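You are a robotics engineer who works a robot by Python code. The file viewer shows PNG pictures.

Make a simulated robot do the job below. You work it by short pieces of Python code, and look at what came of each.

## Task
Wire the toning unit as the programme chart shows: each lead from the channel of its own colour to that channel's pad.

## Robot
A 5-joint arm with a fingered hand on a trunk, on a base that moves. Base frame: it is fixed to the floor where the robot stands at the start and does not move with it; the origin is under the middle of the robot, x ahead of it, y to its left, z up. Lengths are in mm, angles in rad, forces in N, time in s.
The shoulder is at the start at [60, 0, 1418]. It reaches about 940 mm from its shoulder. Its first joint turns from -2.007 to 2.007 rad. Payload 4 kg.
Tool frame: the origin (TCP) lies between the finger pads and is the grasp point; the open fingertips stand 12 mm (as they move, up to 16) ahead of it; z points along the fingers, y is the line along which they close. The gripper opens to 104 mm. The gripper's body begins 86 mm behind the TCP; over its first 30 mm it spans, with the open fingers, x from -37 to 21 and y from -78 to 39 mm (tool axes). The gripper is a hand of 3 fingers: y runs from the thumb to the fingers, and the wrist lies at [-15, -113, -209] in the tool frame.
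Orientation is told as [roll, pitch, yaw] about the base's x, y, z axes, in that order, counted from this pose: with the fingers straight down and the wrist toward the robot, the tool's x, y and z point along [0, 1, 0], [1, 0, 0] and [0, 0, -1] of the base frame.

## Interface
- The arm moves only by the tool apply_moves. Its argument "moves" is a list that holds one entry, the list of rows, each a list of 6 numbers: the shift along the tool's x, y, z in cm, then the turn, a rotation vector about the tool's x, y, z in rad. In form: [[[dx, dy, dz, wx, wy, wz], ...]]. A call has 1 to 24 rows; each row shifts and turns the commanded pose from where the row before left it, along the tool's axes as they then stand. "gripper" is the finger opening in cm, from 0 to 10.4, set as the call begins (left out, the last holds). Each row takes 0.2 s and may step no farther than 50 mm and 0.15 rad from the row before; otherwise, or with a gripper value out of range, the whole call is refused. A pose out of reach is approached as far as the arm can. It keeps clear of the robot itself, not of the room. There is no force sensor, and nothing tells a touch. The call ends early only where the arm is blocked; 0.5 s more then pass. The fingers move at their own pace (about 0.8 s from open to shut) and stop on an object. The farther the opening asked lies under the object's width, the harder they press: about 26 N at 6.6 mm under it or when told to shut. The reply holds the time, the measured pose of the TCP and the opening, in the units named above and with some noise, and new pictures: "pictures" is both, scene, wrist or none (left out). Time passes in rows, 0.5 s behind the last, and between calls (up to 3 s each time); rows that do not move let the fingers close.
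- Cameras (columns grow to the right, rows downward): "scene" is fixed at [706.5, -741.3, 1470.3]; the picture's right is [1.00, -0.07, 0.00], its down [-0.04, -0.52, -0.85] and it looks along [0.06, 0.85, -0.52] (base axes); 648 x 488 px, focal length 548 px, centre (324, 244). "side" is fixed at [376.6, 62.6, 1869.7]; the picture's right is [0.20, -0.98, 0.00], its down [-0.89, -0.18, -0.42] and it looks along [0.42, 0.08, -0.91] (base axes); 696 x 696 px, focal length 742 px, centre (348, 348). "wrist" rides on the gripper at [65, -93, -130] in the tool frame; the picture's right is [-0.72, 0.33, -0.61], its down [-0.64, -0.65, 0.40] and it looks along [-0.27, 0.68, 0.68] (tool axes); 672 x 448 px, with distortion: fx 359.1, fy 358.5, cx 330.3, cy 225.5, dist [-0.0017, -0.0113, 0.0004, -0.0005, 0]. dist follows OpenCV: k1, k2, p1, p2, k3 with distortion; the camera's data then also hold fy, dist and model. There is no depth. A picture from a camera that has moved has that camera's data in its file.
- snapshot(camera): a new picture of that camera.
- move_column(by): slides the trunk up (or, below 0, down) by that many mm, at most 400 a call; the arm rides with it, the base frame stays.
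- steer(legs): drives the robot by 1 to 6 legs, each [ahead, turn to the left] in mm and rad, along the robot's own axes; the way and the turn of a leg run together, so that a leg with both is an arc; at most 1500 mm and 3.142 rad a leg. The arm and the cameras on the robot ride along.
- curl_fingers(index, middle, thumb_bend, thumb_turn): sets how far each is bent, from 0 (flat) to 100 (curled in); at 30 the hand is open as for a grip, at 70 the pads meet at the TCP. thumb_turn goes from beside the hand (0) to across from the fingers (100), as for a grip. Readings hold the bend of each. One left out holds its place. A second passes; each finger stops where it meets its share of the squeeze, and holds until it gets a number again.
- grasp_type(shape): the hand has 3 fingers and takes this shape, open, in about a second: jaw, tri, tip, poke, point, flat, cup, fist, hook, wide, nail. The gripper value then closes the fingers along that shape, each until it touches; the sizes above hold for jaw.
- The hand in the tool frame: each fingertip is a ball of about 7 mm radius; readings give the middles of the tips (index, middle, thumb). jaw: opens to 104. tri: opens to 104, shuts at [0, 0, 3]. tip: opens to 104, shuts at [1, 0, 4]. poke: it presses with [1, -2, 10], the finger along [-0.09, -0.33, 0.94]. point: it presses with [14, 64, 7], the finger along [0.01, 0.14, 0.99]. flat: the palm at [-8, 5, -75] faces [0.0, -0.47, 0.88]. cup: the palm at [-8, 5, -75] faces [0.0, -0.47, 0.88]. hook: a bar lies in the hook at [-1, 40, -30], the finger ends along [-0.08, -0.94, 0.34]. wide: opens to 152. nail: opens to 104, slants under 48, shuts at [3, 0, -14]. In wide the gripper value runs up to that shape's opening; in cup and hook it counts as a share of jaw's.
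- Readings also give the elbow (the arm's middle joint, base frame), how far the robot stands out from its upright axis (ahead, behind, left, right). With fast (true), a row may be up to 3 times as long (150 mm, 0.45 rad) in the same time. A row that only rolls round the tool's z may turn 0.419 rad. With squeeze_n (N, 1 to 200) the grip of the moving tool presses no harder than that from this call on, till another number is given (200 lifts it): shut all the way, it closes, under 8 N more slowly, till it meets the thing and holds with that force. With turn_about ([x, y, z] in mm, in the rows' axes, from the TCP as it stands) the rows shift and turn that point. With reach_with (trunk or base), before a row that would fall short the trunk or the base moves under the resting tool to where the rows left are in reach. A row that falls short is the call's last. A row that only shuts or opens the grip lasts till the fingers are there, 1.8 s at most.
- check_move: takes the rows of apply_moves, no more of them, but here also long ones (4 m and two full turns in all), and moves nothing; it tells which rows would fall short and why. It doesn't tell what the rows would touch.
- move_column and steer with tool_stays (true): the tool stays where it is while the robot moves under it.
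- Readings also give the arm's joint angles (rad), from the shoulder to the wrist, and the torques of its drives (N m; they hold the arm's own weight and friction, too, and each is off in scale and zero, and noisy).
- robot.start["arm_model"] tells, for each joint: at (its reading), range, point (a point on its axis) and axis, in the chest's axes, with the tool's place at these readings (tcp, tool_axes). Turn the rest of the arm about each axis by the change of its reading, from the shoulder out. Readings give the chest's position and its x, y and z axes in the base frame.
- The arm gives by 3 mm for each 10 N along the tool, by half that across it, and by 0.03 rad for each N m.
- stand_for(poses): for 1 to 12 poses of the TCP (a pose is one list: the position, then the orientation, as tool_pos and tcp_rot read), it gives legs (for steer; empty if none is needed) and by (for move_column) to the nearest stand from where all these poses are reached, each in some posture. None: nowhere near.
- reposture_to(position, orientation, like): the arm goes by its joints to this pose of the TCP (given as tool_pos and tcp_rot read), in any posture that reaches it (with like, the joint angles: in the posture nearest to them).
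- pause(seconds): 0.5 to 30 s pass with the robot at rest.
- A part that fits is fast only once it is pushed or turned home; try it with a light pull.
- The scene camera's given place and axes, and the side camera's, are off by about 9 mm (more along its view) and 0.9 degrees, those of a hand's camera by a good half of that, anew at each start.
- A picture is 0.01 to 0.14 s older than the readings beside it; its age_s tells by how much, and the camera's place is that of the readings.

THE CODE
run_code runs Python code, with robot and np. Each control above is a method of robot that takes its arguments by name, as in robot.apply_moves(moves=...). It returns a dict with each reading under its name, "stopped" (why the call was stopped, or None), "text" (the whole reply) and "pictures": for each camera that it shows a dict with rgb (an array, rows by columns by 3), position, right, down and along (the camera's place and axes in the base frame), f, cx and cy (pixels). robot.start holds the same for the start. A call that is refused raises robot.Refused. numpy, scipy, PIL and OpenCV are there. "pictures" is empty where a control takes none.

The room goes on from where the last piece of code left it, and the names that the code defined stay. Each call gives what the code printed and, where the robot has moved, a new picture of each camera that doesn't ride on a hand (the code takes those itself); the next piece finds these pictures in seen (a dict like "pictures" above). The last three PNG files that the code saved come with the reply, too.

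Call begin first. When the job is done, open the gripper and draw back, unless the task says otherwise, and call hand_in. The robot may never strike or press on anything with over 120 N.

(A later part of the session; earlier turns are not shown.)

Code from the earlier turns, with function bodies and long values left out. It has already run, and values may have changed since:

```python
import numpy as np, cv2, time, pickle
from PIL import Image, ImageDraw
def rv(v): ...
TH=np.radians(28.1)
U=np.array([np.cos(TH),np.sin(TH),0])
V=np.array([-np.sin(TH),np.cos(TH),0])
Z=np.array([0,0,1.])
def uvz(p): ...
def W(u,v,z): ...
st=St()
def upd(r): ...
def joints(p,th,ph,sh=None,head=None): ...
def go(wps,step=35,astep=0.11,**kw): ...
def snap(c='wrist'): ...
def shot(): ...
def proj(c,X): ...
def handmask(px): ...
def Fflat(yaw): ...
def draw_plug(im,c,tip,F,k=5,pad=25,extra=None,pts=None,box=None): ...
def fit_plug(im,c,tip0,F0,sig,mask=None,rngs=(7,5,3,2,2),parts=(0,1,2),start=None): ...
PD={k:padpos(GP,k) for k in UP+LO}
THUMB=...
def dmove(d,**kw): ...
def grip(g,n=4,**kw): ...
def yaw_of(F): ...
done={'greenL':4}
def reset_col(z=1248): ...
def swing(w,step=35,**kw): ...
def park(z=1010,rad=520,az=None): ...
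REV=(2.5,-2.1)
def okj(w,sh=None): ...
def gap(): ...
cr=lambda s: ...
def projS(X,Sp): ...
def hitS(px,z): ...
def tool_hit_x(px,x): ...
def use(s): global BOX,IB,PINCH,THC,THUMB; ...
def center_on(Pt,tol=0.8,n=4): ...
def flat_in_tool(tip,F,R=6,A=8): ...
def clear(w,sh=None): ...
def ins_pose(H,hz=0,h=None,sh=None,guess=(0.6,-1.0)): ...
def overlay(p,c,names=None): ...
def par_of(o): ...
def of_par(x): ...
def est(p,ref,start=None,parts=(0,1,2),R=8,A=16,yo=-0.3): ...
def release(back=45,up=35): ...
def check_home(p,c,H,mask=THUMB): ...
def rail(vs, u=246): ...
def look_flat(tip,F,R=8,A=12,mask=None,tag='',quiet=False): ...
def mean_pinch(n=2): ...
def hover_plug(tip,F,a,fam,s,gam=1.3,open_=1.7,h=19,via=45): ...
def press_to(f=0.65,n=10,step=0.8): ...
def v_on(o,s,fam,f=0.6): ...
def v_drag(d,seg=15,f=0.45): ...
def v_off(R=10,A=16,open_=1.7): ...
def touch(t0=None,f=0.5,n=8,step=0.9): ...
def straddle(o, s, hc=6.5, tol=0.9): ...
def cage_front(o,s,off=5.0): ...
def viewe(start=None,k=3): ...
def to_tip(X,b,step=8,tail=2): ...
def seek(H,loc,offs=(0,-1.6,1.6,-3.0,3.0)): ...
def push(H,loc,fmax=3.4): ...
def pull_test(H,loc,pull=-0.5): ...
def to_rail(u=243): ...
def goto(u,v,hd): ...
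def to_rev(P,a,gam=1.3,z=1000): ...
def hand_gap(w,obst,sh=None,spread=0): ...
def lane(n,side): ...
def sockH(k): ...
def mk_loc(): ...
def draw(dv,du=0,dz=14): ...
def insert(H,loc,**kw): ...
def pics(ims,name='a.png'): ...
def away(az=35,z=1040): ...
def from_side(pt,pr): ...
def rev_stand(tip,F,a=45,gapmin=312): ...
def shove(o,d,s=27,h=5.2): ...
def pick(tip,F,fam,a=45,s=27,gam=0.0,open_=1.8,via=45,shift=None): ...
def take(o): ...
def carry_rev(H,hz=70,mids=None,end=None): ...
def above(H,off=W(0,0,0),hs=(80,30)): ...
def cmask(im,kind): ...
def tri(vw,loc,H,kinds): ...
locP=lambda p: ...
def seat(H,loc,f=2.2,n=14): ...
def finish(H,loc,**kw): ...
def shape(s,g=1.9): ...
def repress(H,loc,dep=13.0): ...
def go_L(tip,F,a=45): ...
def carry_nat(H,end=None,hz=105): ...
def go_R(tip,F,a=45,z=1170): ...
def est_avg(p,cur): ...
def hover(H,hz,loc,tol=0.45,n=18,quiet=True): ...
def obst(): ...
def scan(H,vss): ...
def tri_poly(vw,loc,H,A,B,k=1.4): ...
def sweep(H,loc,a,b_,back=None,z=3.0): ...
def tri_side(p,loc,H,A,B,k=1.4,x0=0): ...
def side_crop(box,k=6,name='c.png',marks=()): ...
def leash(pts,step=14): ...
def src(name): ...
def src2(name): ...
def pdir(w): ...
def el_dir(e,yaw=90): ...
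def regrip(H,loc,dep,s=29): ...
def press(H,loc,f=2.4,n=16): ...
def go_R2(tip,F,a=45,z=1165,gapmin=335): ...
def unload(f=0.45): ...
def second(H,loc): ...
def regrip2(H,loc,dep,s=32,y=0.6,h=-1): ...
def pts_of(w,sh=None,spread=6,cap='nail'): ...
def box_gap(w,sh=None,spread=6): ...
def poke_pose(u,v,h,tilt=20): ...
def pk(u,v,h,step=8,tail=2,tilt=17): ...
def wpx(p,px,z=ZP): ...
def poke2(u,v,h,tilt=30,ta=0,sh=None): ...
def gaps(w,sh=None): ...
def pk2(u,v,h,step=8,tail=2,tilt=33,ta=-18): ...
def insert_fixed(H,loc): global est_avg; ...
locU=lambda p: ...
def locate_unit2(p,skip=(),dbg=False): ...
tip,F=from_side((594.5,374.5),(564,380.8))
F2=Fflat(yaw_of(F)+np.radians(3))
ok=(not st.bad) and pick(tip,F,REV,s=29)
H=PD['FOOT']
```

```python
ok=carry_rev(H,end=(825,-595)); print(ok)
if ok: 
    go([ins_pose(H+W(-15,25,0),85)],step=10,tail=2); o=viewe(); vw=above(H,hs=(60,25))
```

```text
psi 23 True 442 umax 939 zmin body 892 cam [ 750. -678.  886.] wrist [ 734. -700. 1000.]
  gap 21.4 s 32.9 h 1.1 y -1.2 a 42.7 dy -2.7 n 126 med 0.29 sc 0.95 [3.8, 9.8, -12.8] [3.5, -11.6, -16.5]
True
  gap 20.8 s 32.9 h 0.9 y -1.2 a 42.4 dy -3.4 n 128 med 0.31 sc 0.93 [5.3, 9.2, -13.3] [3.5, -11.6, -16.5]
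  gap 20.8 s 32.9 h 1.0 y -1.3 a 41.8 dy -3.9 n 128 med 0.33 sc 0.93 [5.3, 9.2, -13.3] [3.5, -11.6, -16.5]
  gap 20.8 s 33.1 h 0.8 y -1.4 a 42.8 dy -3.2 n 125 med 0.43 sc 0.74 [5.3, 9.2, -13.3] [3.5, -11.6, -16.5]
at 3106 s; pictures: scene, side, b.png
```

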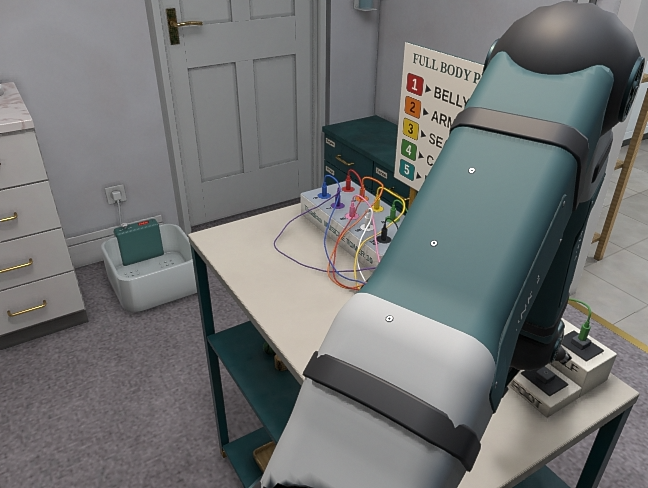

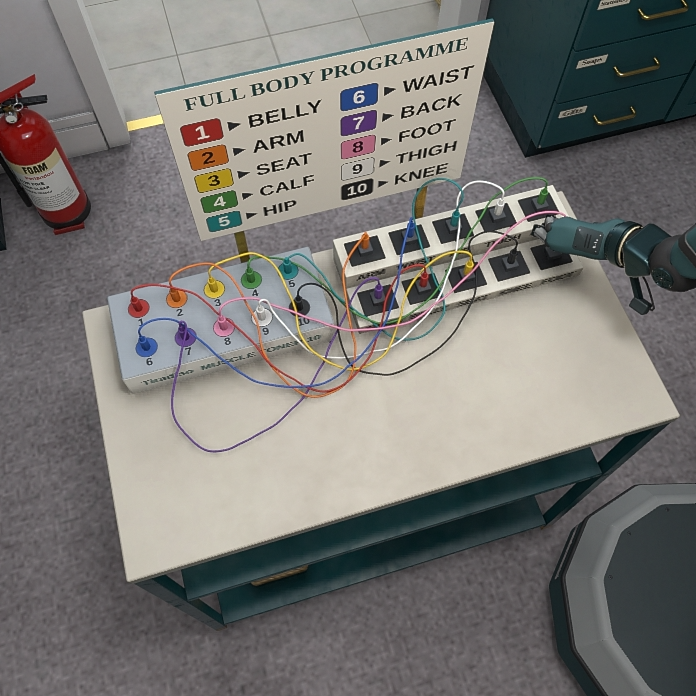

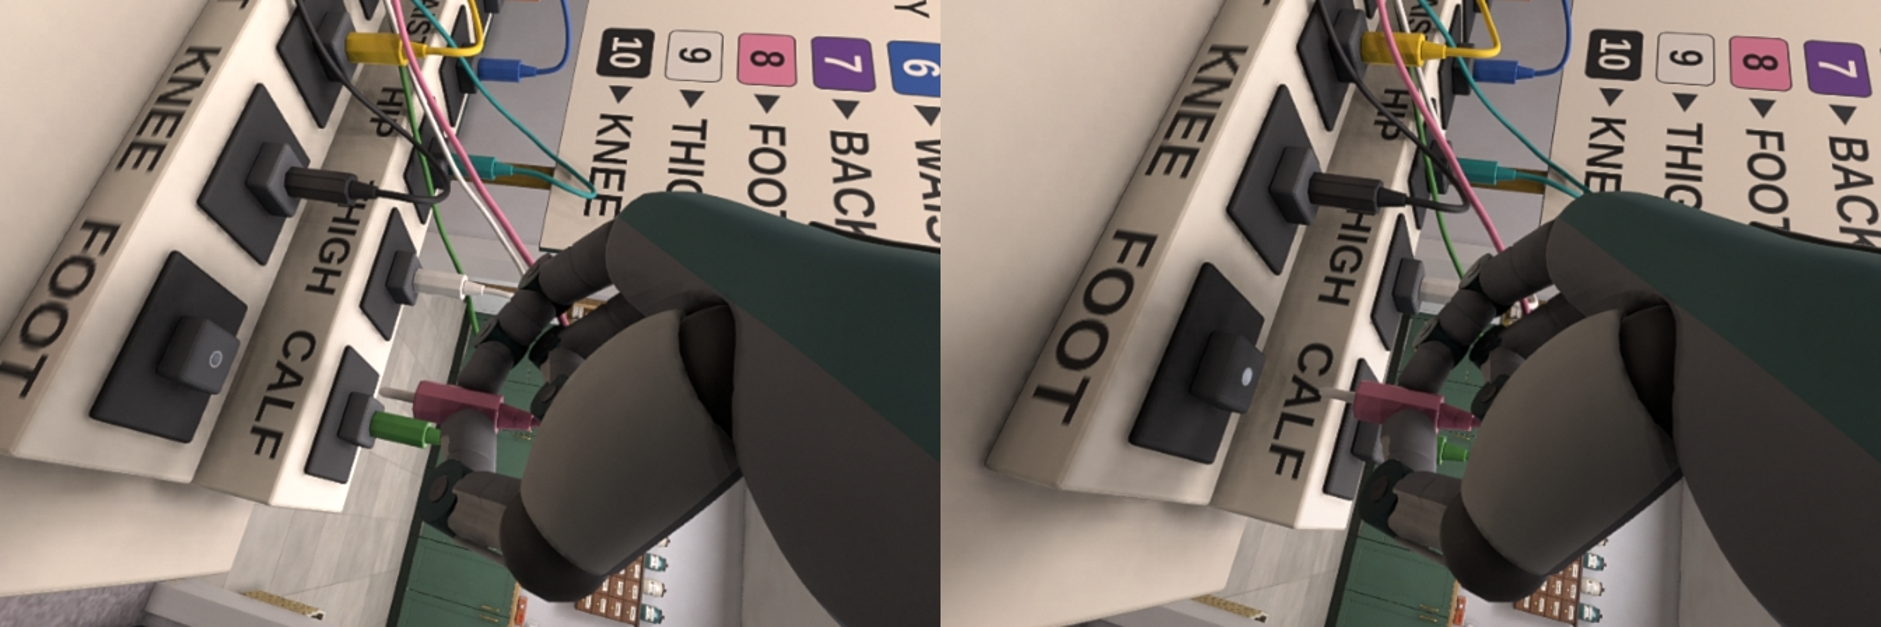

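```python
h0=dict(n=120,med=0.2,sc=1.0); h0['tip'],h0['F']=of_par([32.9,0.95,-1.28,42.0,-3.75,0]); st.h=h0
ok=insert_fixed(H,locP); print(ok); pics(st.ims,'a.png')
Image.fromarray(shot()['rgb']).resize((1344,896),Image.BICUBIC).save('b.png')
```

```text
hover 0.0 0.2 0.3 err [-0.3  0.1 -0.5] n204 tilt 0.3 s 32.9 h 1.0 y -1.3 a 42.0 dy -3.7 n 120 med 0.20 sc 1.00
off 0.0: depth 3.2 force 0.13 slip [ 0.1 -0.2  0.3] steps 4
push 4.3/-0.0 4.8/0.5 5.4/0.4 7.2/0.3 8.2/-0.2 8.3/0.5 9.2/0.7 9.8/0.6 10.1/1.2 10.6/1.2 11.1/1.4 11.4/1.8 12.2/2.0 14.2/1.5 15.1/1.4 15.6/1.6 16.5/1.4 16.6/2.5 slip [ 0.5 -0.3  2.5] xy [0.3 0.4]
pull -0.55 hand depth 14.5 157
seat 15.5/1.1 15.7/1.4 16.0/1.7 16.1/2.2 left -0.18
depth 14.0 tilt 0.8 n 77 med 0.25
True
at 3138 s; pictures: scene, side, a.png, b.png
```

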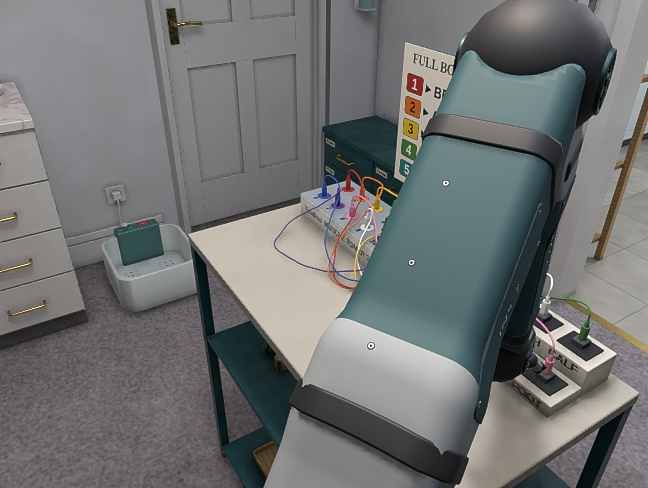

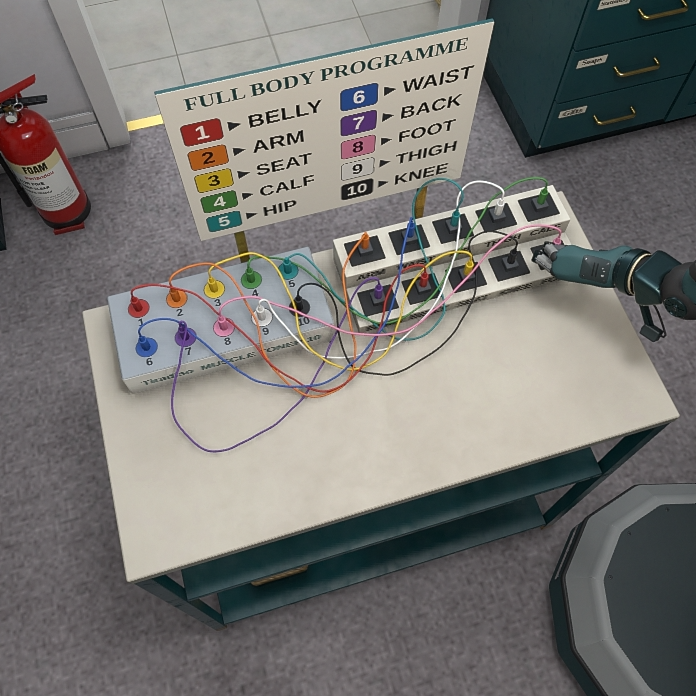

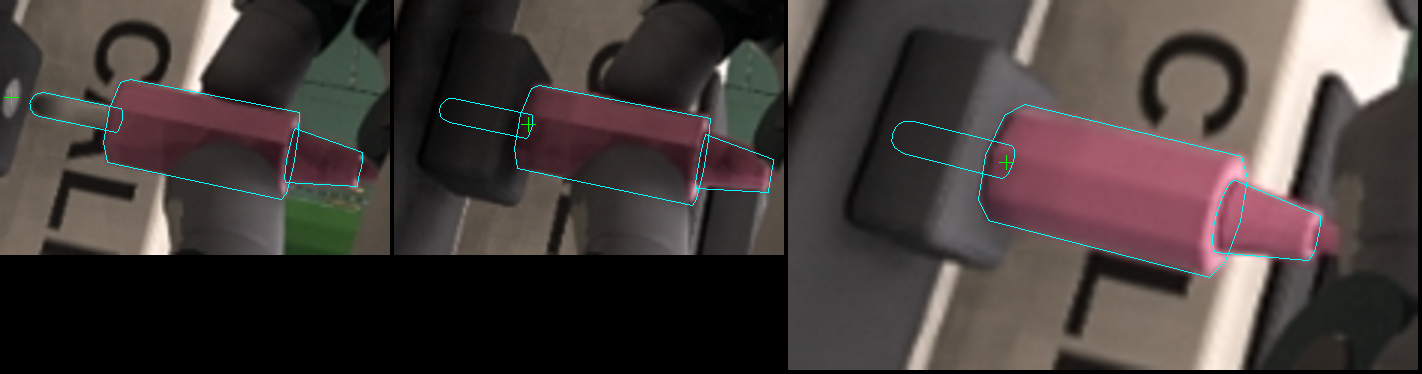

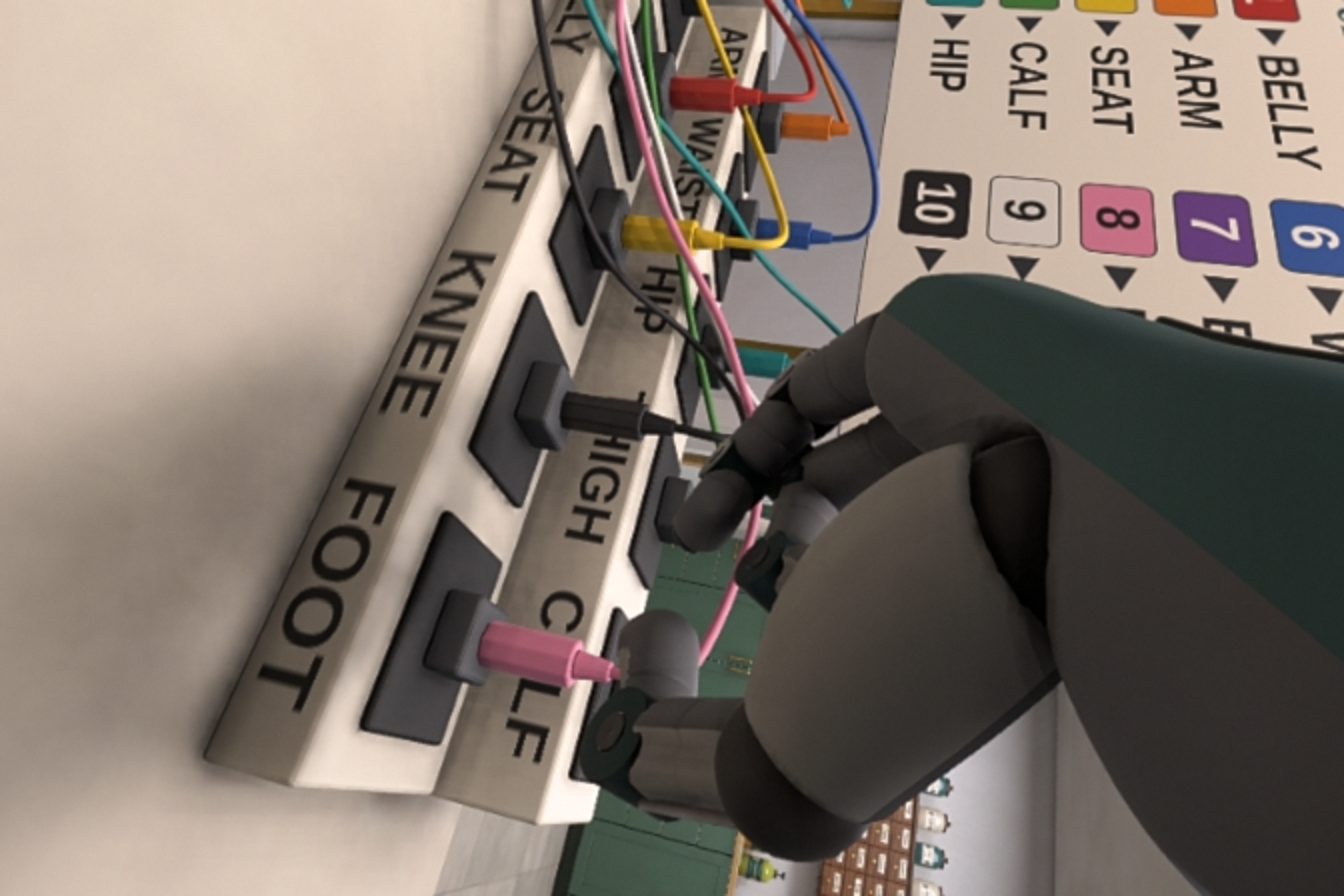

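```python
done['pinkR']='FOOT'
dmove(W(-35,-10,5),step=7,tail=2); dmove(W(-10,0,75),step=12,tail=2)
hS=dict(); hS['tip'],hS['F']=of_par([29,1,-1,36,0,0])
RES={}
def fit_home(p,c,H):
    Fv=np.array([-Z,V,U]).T; best=None
    for d0 in (13.5,10.5):
      for roll in (0,15,30):
        try: o=fit_plug(p['rgb'],c,H-[0,0,d0],Fv@rv([np.radians(roll),0,0]),[2.5,.2,.2,.2,.02,.02],THUMB,rngs=(4,3,2,2),parts=(1,2))
        except Exception as e: continue
        o['q']=o['n']/(o['med']+0.12)
        if best is None or o['q']>best['q']: best=o
    return best
def survey(p,loc,holes):
    c,k,m=loc(p)
    for nm,H in holes.items():
        X=H+np.array([[0,0,0],[0,0,38.]]); 
        if ((X-c[0])@c[1])[:,2].min()<40 or np.linalg.norm(H-c[0])>330: continue
        q=proj(c,X)
        if not((q[:,0]>25)&(q[:,0]<650)&(q[:,1]>25)&(q[:,1]<425)).all() or any(handmask(x) for x in q): continue
        o=fit_home(p,c,H)
        if o is None: continue
        RES.setdefault(nm,[]).append(dict(dep=(H-o['tip'])[2],n=o['n'],med=o['med'],q=o['q'],dist=np.linalg.norm(H-c[0]),im=draw_plug(p['rgb'],c,o['tip'],o['F'],k=4,pad=16)))
def report(names):
    for nm in names: print(nm,' '.join('%.1f(%d,%.2f)'%(r['dep'],r['n'],r['med']) for r in sorted(RES.get(nm,[]),key=lambda r:-r['q'])[:6]))
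for u,v in ((880,-680),(925,-640),(925,-570),(925,-500),(925,-430),(925,-360),(870,-380),(870,-450),(870,-520),(870,-600)):
    w=ins_pose(W(u,v,965),0,h=hS)
    if not okj(w): print('skip',u,v); continue
    go([w],step=20,tail=3); survey(shot(),locP,PD)
report(PD)
```

```text
ARM 14.4(66,0.07) 14.3(83,0.18) 14.3(67,0.25) 14.3(59,0.38)
WAIST 14.0(110,0.09) 14.1(84,0.05) 14.0(84,0.08) 14.2(67,0.05) 13.8(69,0.15) 14.0(62,0.31)
HIP 14.4(84,0.12) 14.5(85,0.12) 14.1(108,0.19) 14.2(65,0.10) 13.8(57,0.10) 13.7(71,0.17)
THIGH 13.5(107,0.11) 13.6(81,0.09) 14.1(73,0.20) 14.8(60,0.18) 14.1(75,0.26) 14.0(52,0.16)
CALF 13.8(104,0.10) 13.9(85,0.08) 13.8(78,0.08) 13.9(66,0.07)
BACK 14.1(80,0.12) 13.8(92,0.18) 14.2(65,0.13) 13.7(72,0.21)
BELLY 14.0(88,0.16) 13.9(108,0.29) 13.9(67,0.14) 13.8(80,0.23)
SEAT 13.7(101,0.30) 13.5(69,0.17) 13.8(90,0.27) 13.2(82,0.32)
KNEE 13.7(80,0.09) 13.7(75,0.14) 13.7(95,0.21)
FOOT 12.7(83,0.21) 12.7(98,0.32)
at 3158 s; pictures: scene, side
```

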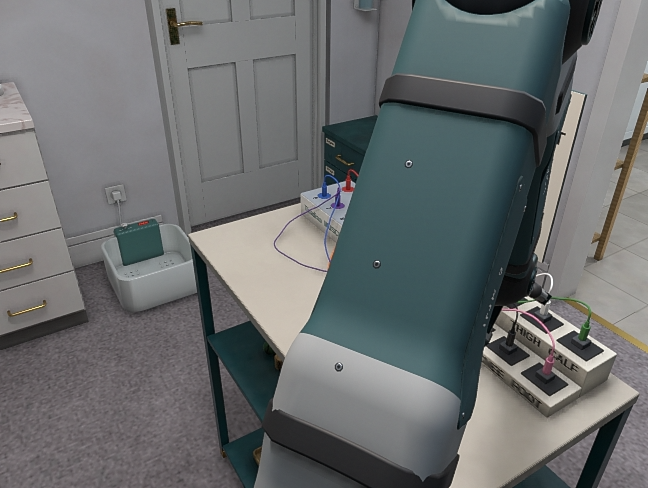

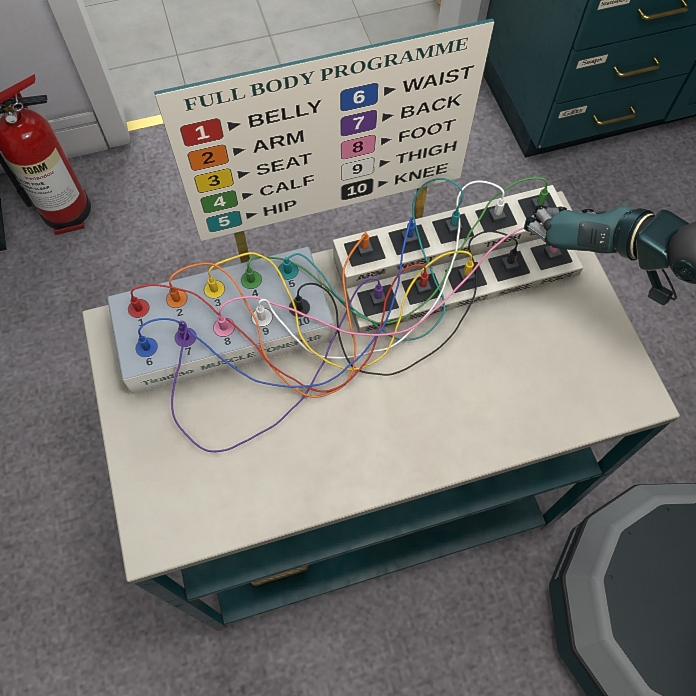

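```python
best=lambda nm: max(RES[nm],key=lambda r:r['q'])
def sheet(names,name,cols=5,size=(380,260)):
    I=Image.new('RGB',(size[0]*cols,size[1]*((len(names)+cols-1)//cols))); D=ImageDraw.Draw(I)
    for i,nm in enumerate(names):
        r=best(nm); im=r['im']; im=im if hasattr(im,'resize') and not isinstance(im,np.ndarray) else Image.fromarray(np.array(im))
        k=min(size[0]/im.width,size[1]/im.height); I.paste(im.resize((int(im.width*k),int(im.height*k)),Image.BICUBIC),((i%cols)*size[0],(i//cols)*size[1])); D.text(((i%cols)*size[0]+4,(i//cols)*size[1]+4),'%s %.1f'%(nm,r['dep']),fill='yellow')
    I.save(name)
sheet(list(PD),'a.png')
H=PD['FOOT']; ims=[]
go([ins_pose(W(820,-660,965),0,h=hS)],step=20)
for X in (W(820,-660,880),W(835,-690,850),W(845,-660,850)):
    w=ins_pose(X,0,h=hS); print(okj(w),clear(w),box_gap(w),hand_gap(w,obst(),spread=6))
    if not okj(w) or box_gap(w)[0]<8: continue
    go([w],step=12,tail=3); p=shot(); c=locP(p)[0]; o=fit_home(p,c,H); print('FOOT %.1f'%(H-o['tip'])[2],o['n'],o['med'],uvz(o['tip']-H).round(1)); ims.append(draw_plug(p['rgb'],c,o['tip'],o['F'],k=6,pad=18,extra=proj(c,H)))
pics(ims,'b.png')
```

```text
True umax 855 zmin body 936 cam [ 669. -705.  925.] wrist [ 644. -722. 1038.] (81.5, 'lower', 4, array([ 825., -644.,  908.])) (72.9, 'pinkR', 4)
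FOOT 14.1 77 0.165961253312186 [ -0.   -0.1 -14.1]
True umax 870 zmin body 906 cam [ 681. -725.  895.] wrist [ 656. -740. 1008.] (47.4, 'lower', 4, array([ 841., -674.,  878.])) (50.2, 'pinkR', 5)
FOOT 14.1 57 0.3178391429788112 [ -0.   -0.  -14.1]
True umax 880 zmin body 906 cam [ 693. -702.  895.] wrist [ 668. -718. 1008.] (43.6, 'lower', 4, array([ 850., -644.,  878.])) (39.9, 'pinkR', 4)
FOOT 13.9 89 0.17089861550521507 [  0.   -0.2 -13.9]
at 3164 s; pictures: scene, side, a.png, b.png
```

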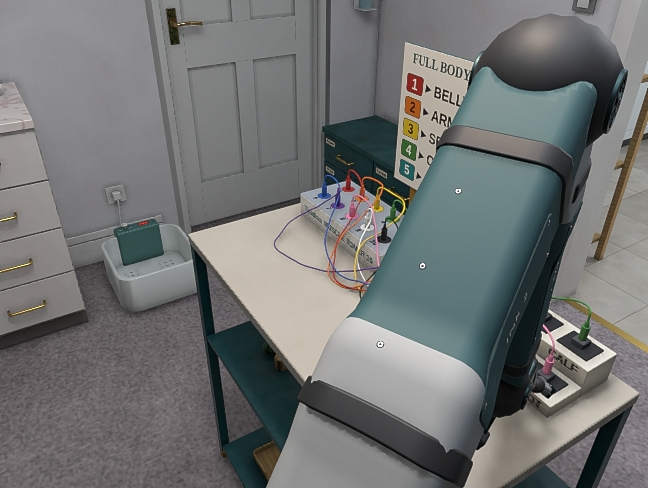

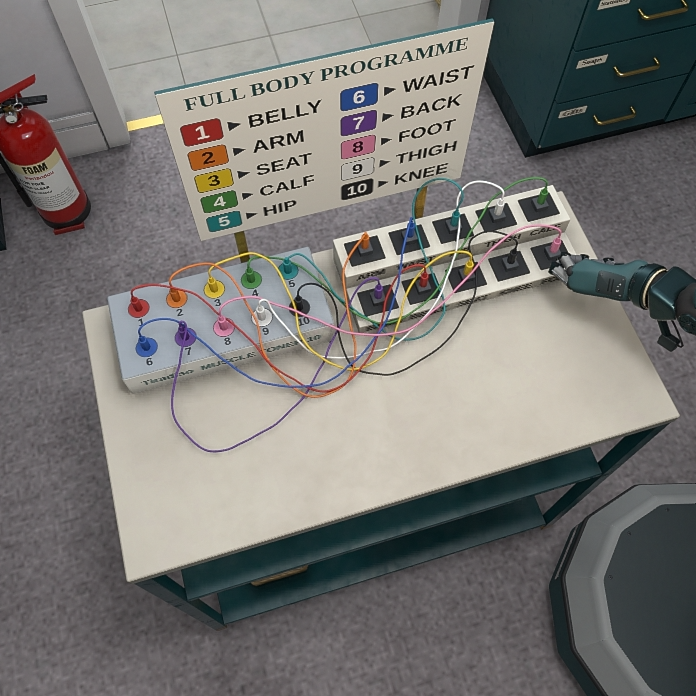

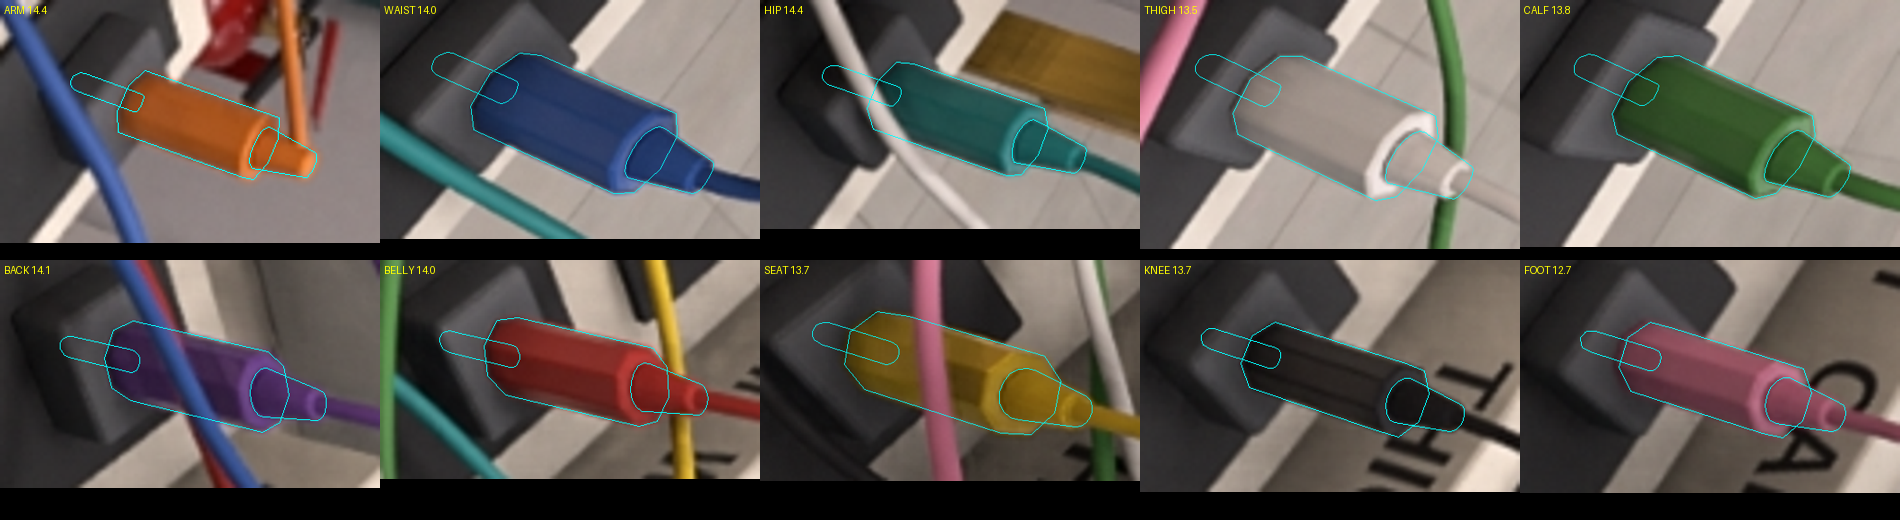

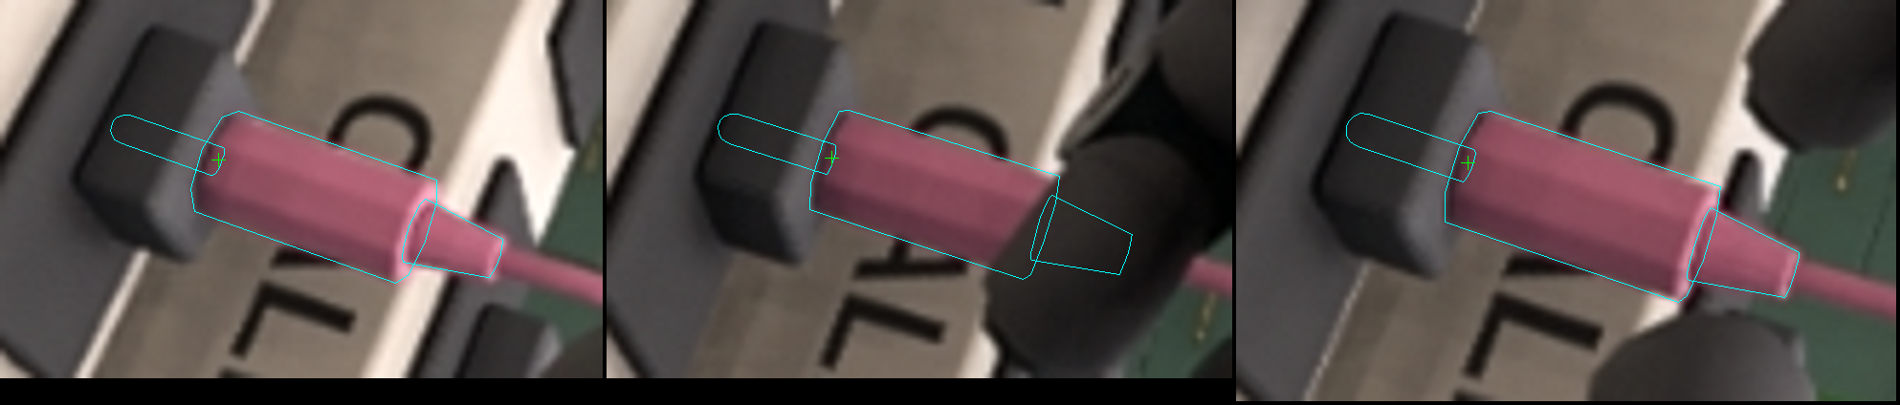

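```python
dmove(W(-40,0,30),step=12); dmove(W(-20,0,110),step=20); park(z=1060,az=st.head); to_rail(); rail(-330); reset_col(1170)
SH={k:sockH(k) for k in range(1,11)}
swing(ins_pose(W(800,-200,990),0,h=hS))
for u,v,z in ((840,-235,950),(850,-190,950),(850,-140,950),(850,-95,950),(850,-50,950),(850,0,950),(850,45,950),(910,30,960),(910,-30,960),(910,-90,960),(910,-150,960),(910,-205,960),(910,-250,960)):
    w=ins_pose(W(u,v,z),0,h=hS)
    if not okj(w): print('skip',u,v); continue
    go([w],step=20,tail=3); survey(shot(),locate_unit2,SH)
report(SH); sheet(list(SH),'a.png')
```

```text
base [ 241.13 -968.54 1148.  ] head 91.8 []
base [ 241.01 -368.79 1146.1 ] head 90.5 []
base [ 241.43 -389.65 1147.2 ] head 89.9 []
1 13.9(68,0.08) 14.1(74,0.11) 13.9(66,0.09) 13.8(59,0.10) 13.8(64,0.12)
2 14.3(87,0.08) 14.2(79,0.11) 14.2(62,0.07) 14.1(56,0.07) 14.0(68,0.12) 14.0(64,0.15)
3 14.1(90,0.12) 14.1(70,0.08) 13.9(71,0.10) 13.8(65,0.10) 13.9(62,0.09) 13.8(67,0.12)
4 13.6(69,0.09) 13.7(71,0.11) 13.5(87,0.20) 13.4(74,0.19) 13.3(59,0.15) 12.7(67,0.47)
5 14.1(75,0.08) 13.8(83,0.14) 14.0(70,0.10) 14.1(70,0.11) 14.3(61,0.10) 13.1(55,0.35)
6 13.9(106,0.07) 13.6(84,0.07) 13.9(90,0.10) 13.7(85,0.10) 13.8(76,0.08) 13.8(68,0.07)
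7 13.7(101,0.11) 13.6(85,0.10) 13.8(87,0.11) 13.7(77,0.09) 12.0(67,0.13) 13.8(71,0.18)
8 13.8(90,0.10) 13.4(105,0.15) 13.9(96,0.15) 13.9(80,0.14) 13.7(76,0.15) 13.9(71,0.19)
9 13.7(82,0.13) 14.1(88,0.18) 13.8(89,0.20) 13.8(74,0.16) 13.9(101,0.28) 14.1(96,0.31)
10 13.5(81,0.16) 13.6(73,0.14) 13.7(103,0.26) 13.8(93,0.24) 13.3(99,0.27)
at 3202 s; pictures: scene, side, a.png
```

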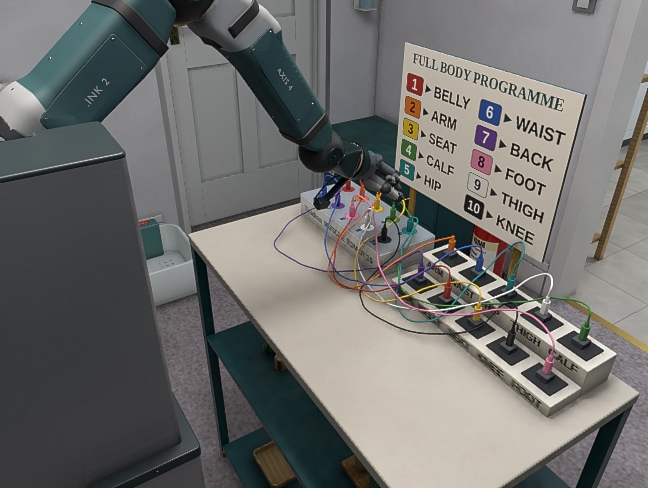

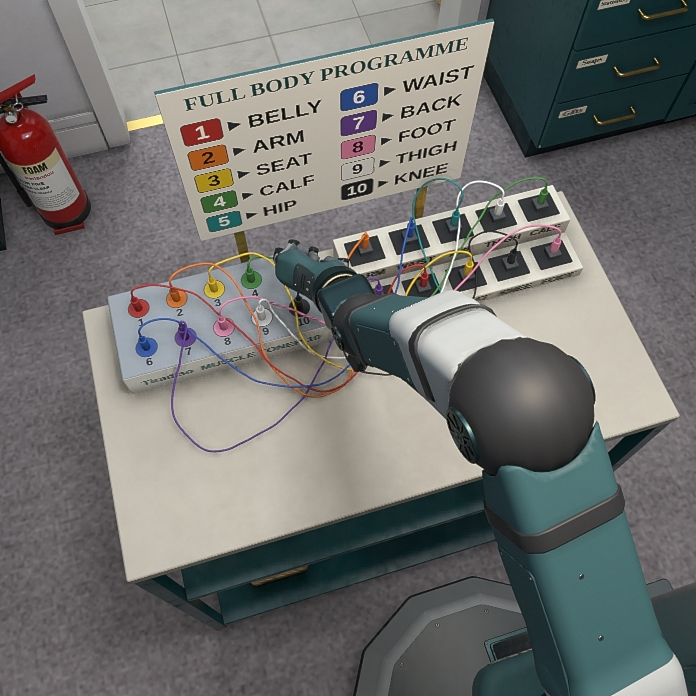

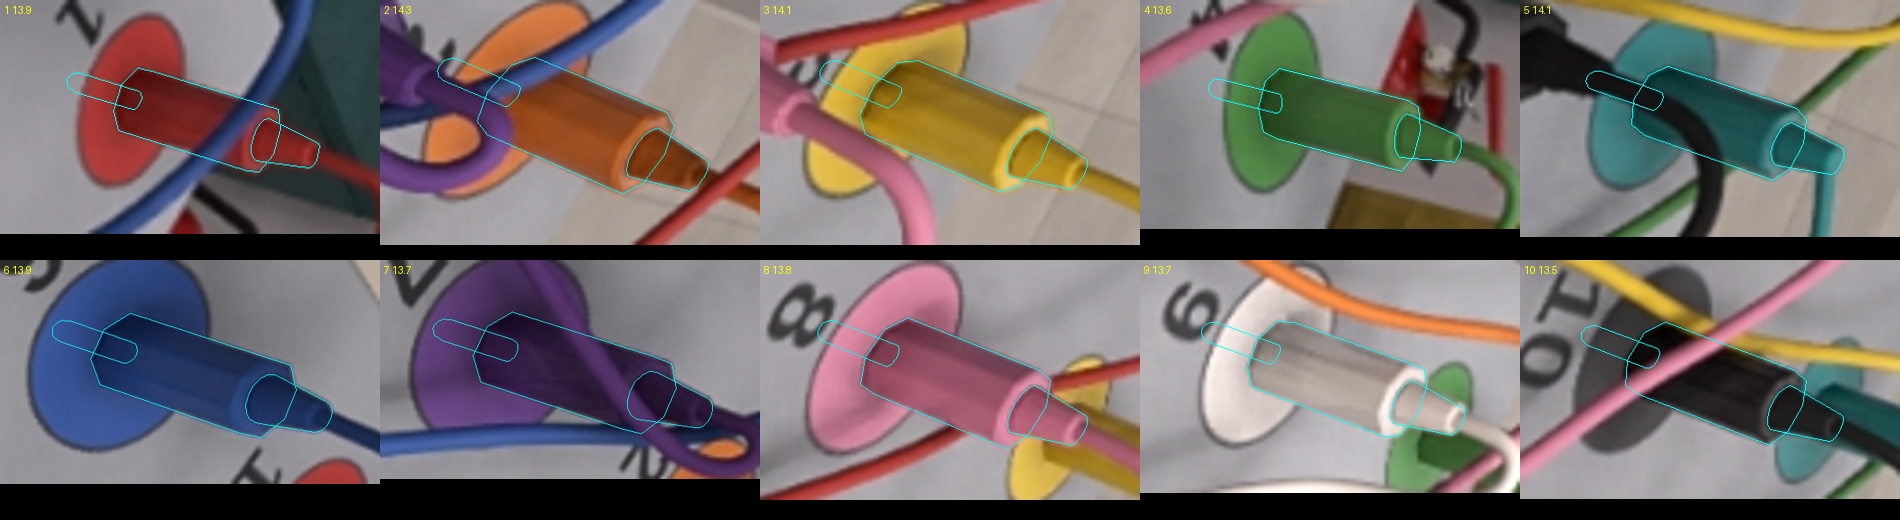

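```python
dmove(W(-60,0,70),step=20); park(z=1120,az=TH+np.radians(60)); 
upd(robot.grasp_type(shape='jaw')); grip(10.0,4)
rail(-60); park(z=1120,az=TH+np.radians(90))
robot.pause(seconds=5.0)
side_crop((95,130,600,470),k=3,name='a.png')
sc=snap('scene'); Image.fromarray(sc['rgb']).crop((260,30,648,430)).resize((1552,1600),Image.BICUBIC).save('b.png')
print(uvz(st.p),st.r['fingertips'])
```

```text
base [ 244.93 -125.56 1170.1 ] head 89.4 []
[ 244.1   458.01 1122.1 ] [[6.6, 57.9, 3.5], [-10.2, 56.9, 3.9], [0.1, -58.2, 2.2]]
at 3221 s; pictures: scene, side, a.png, b.png
```

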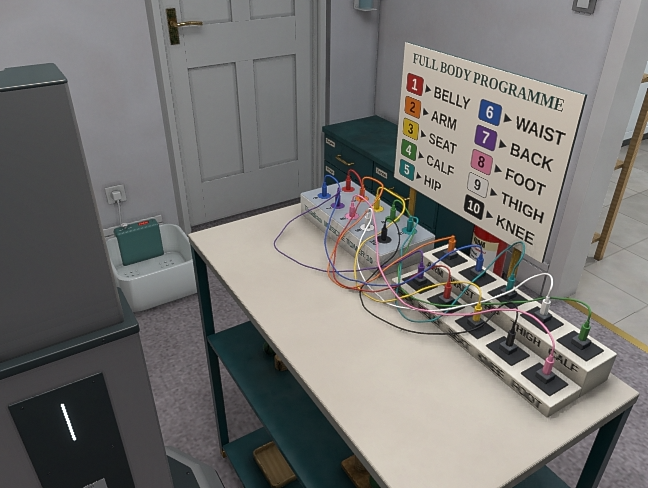

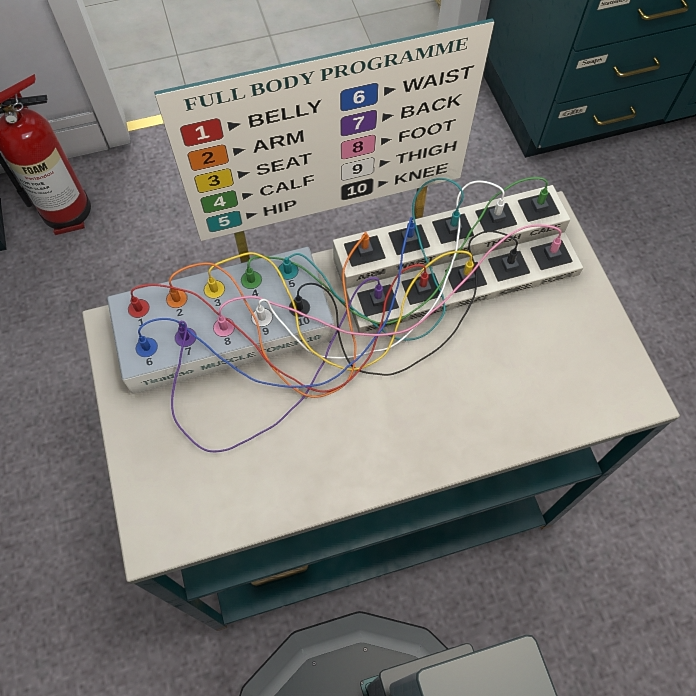

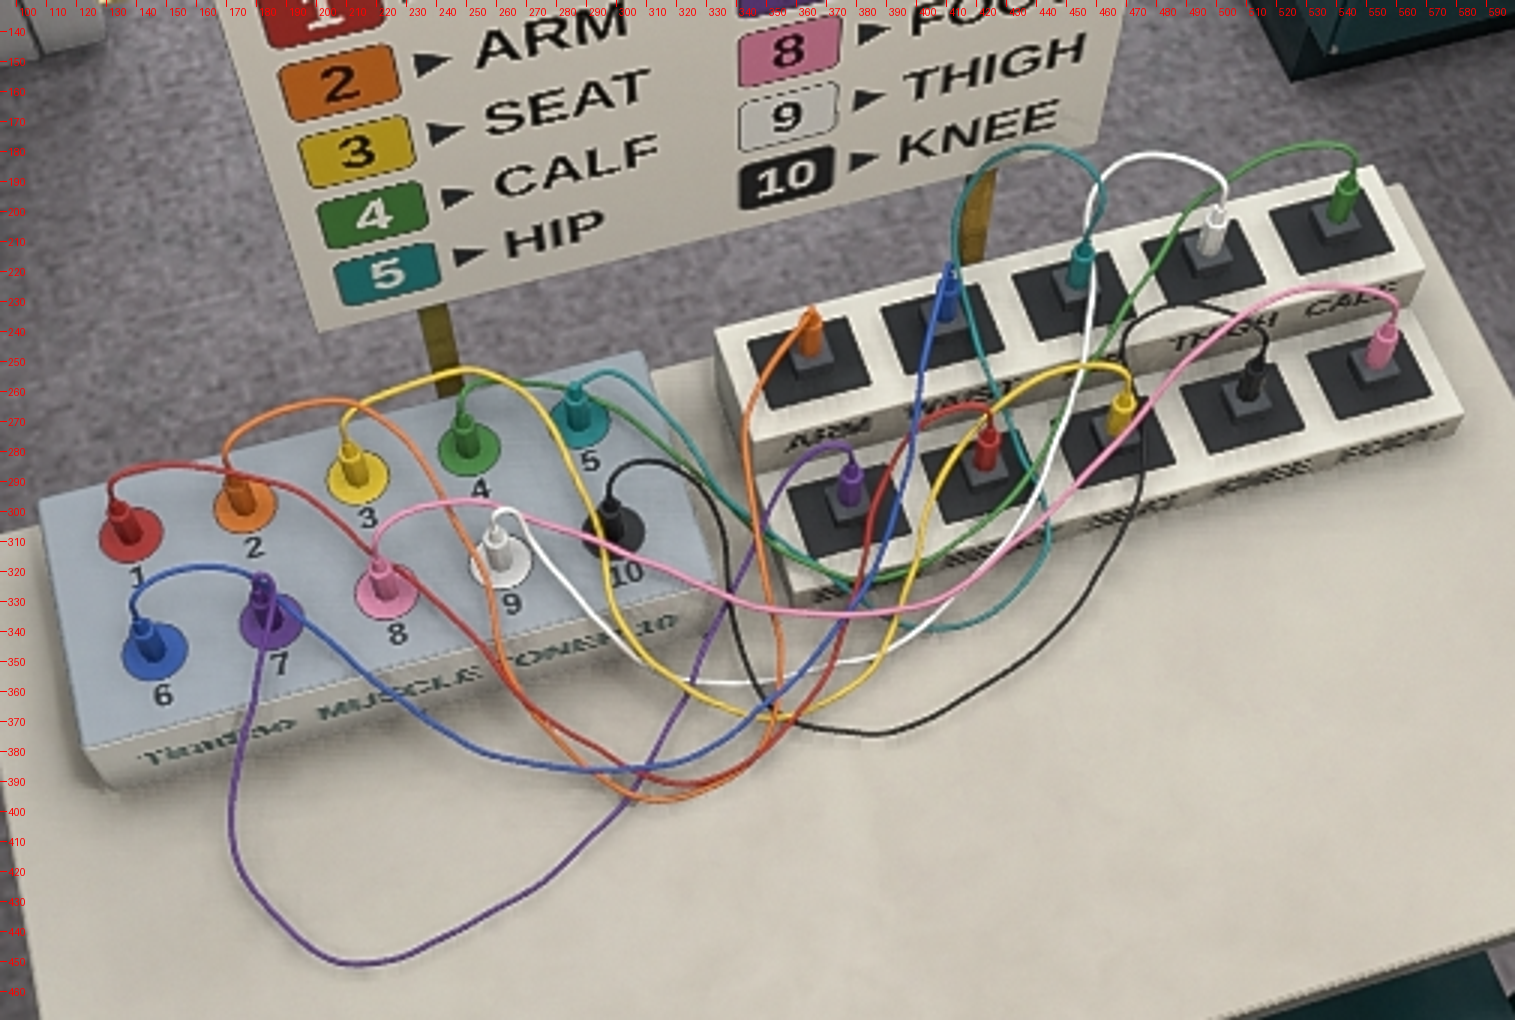

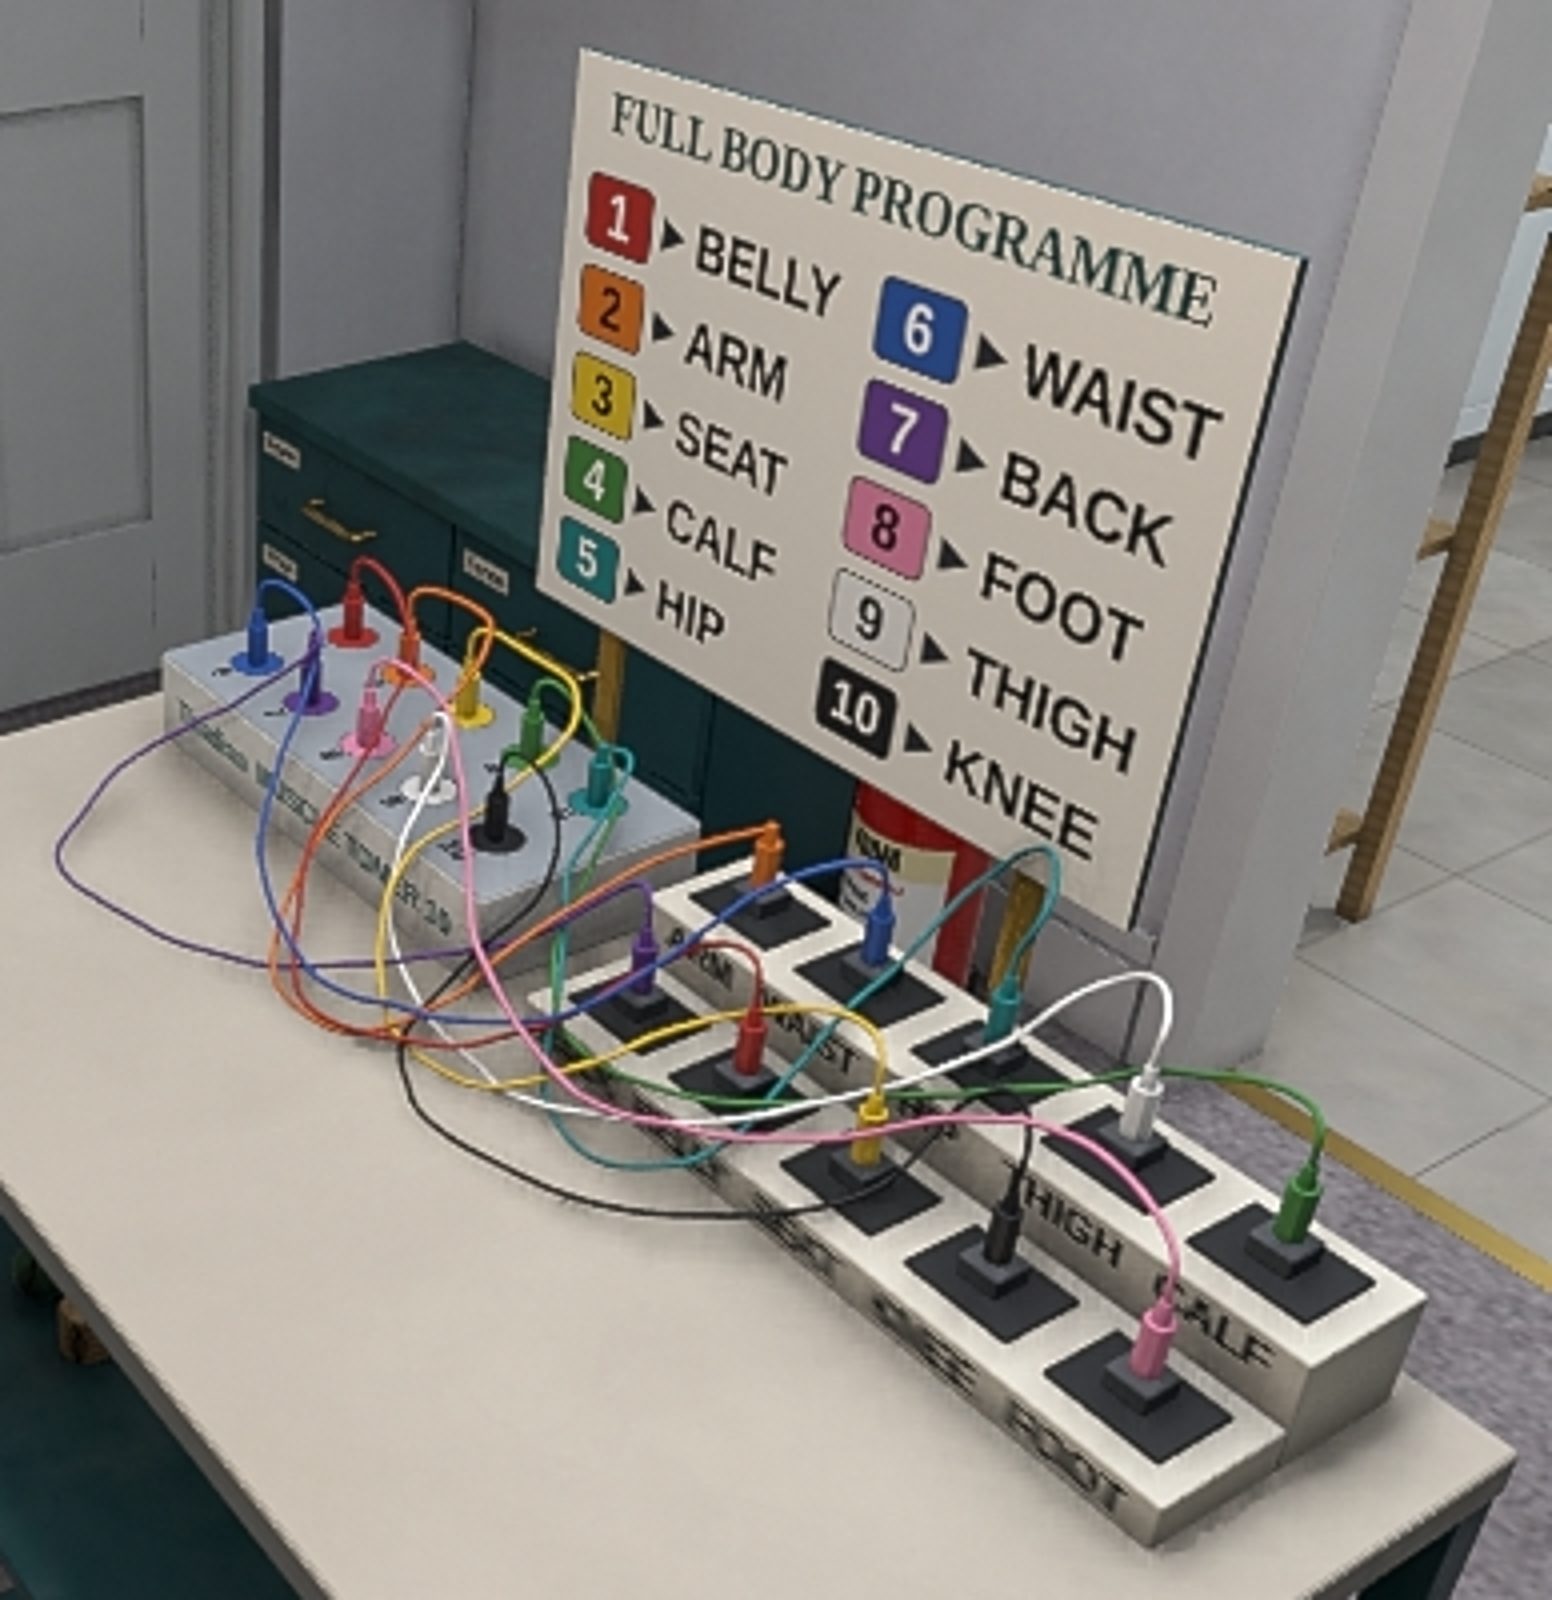

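Request:
hand_in()

```text
Handed in.
```

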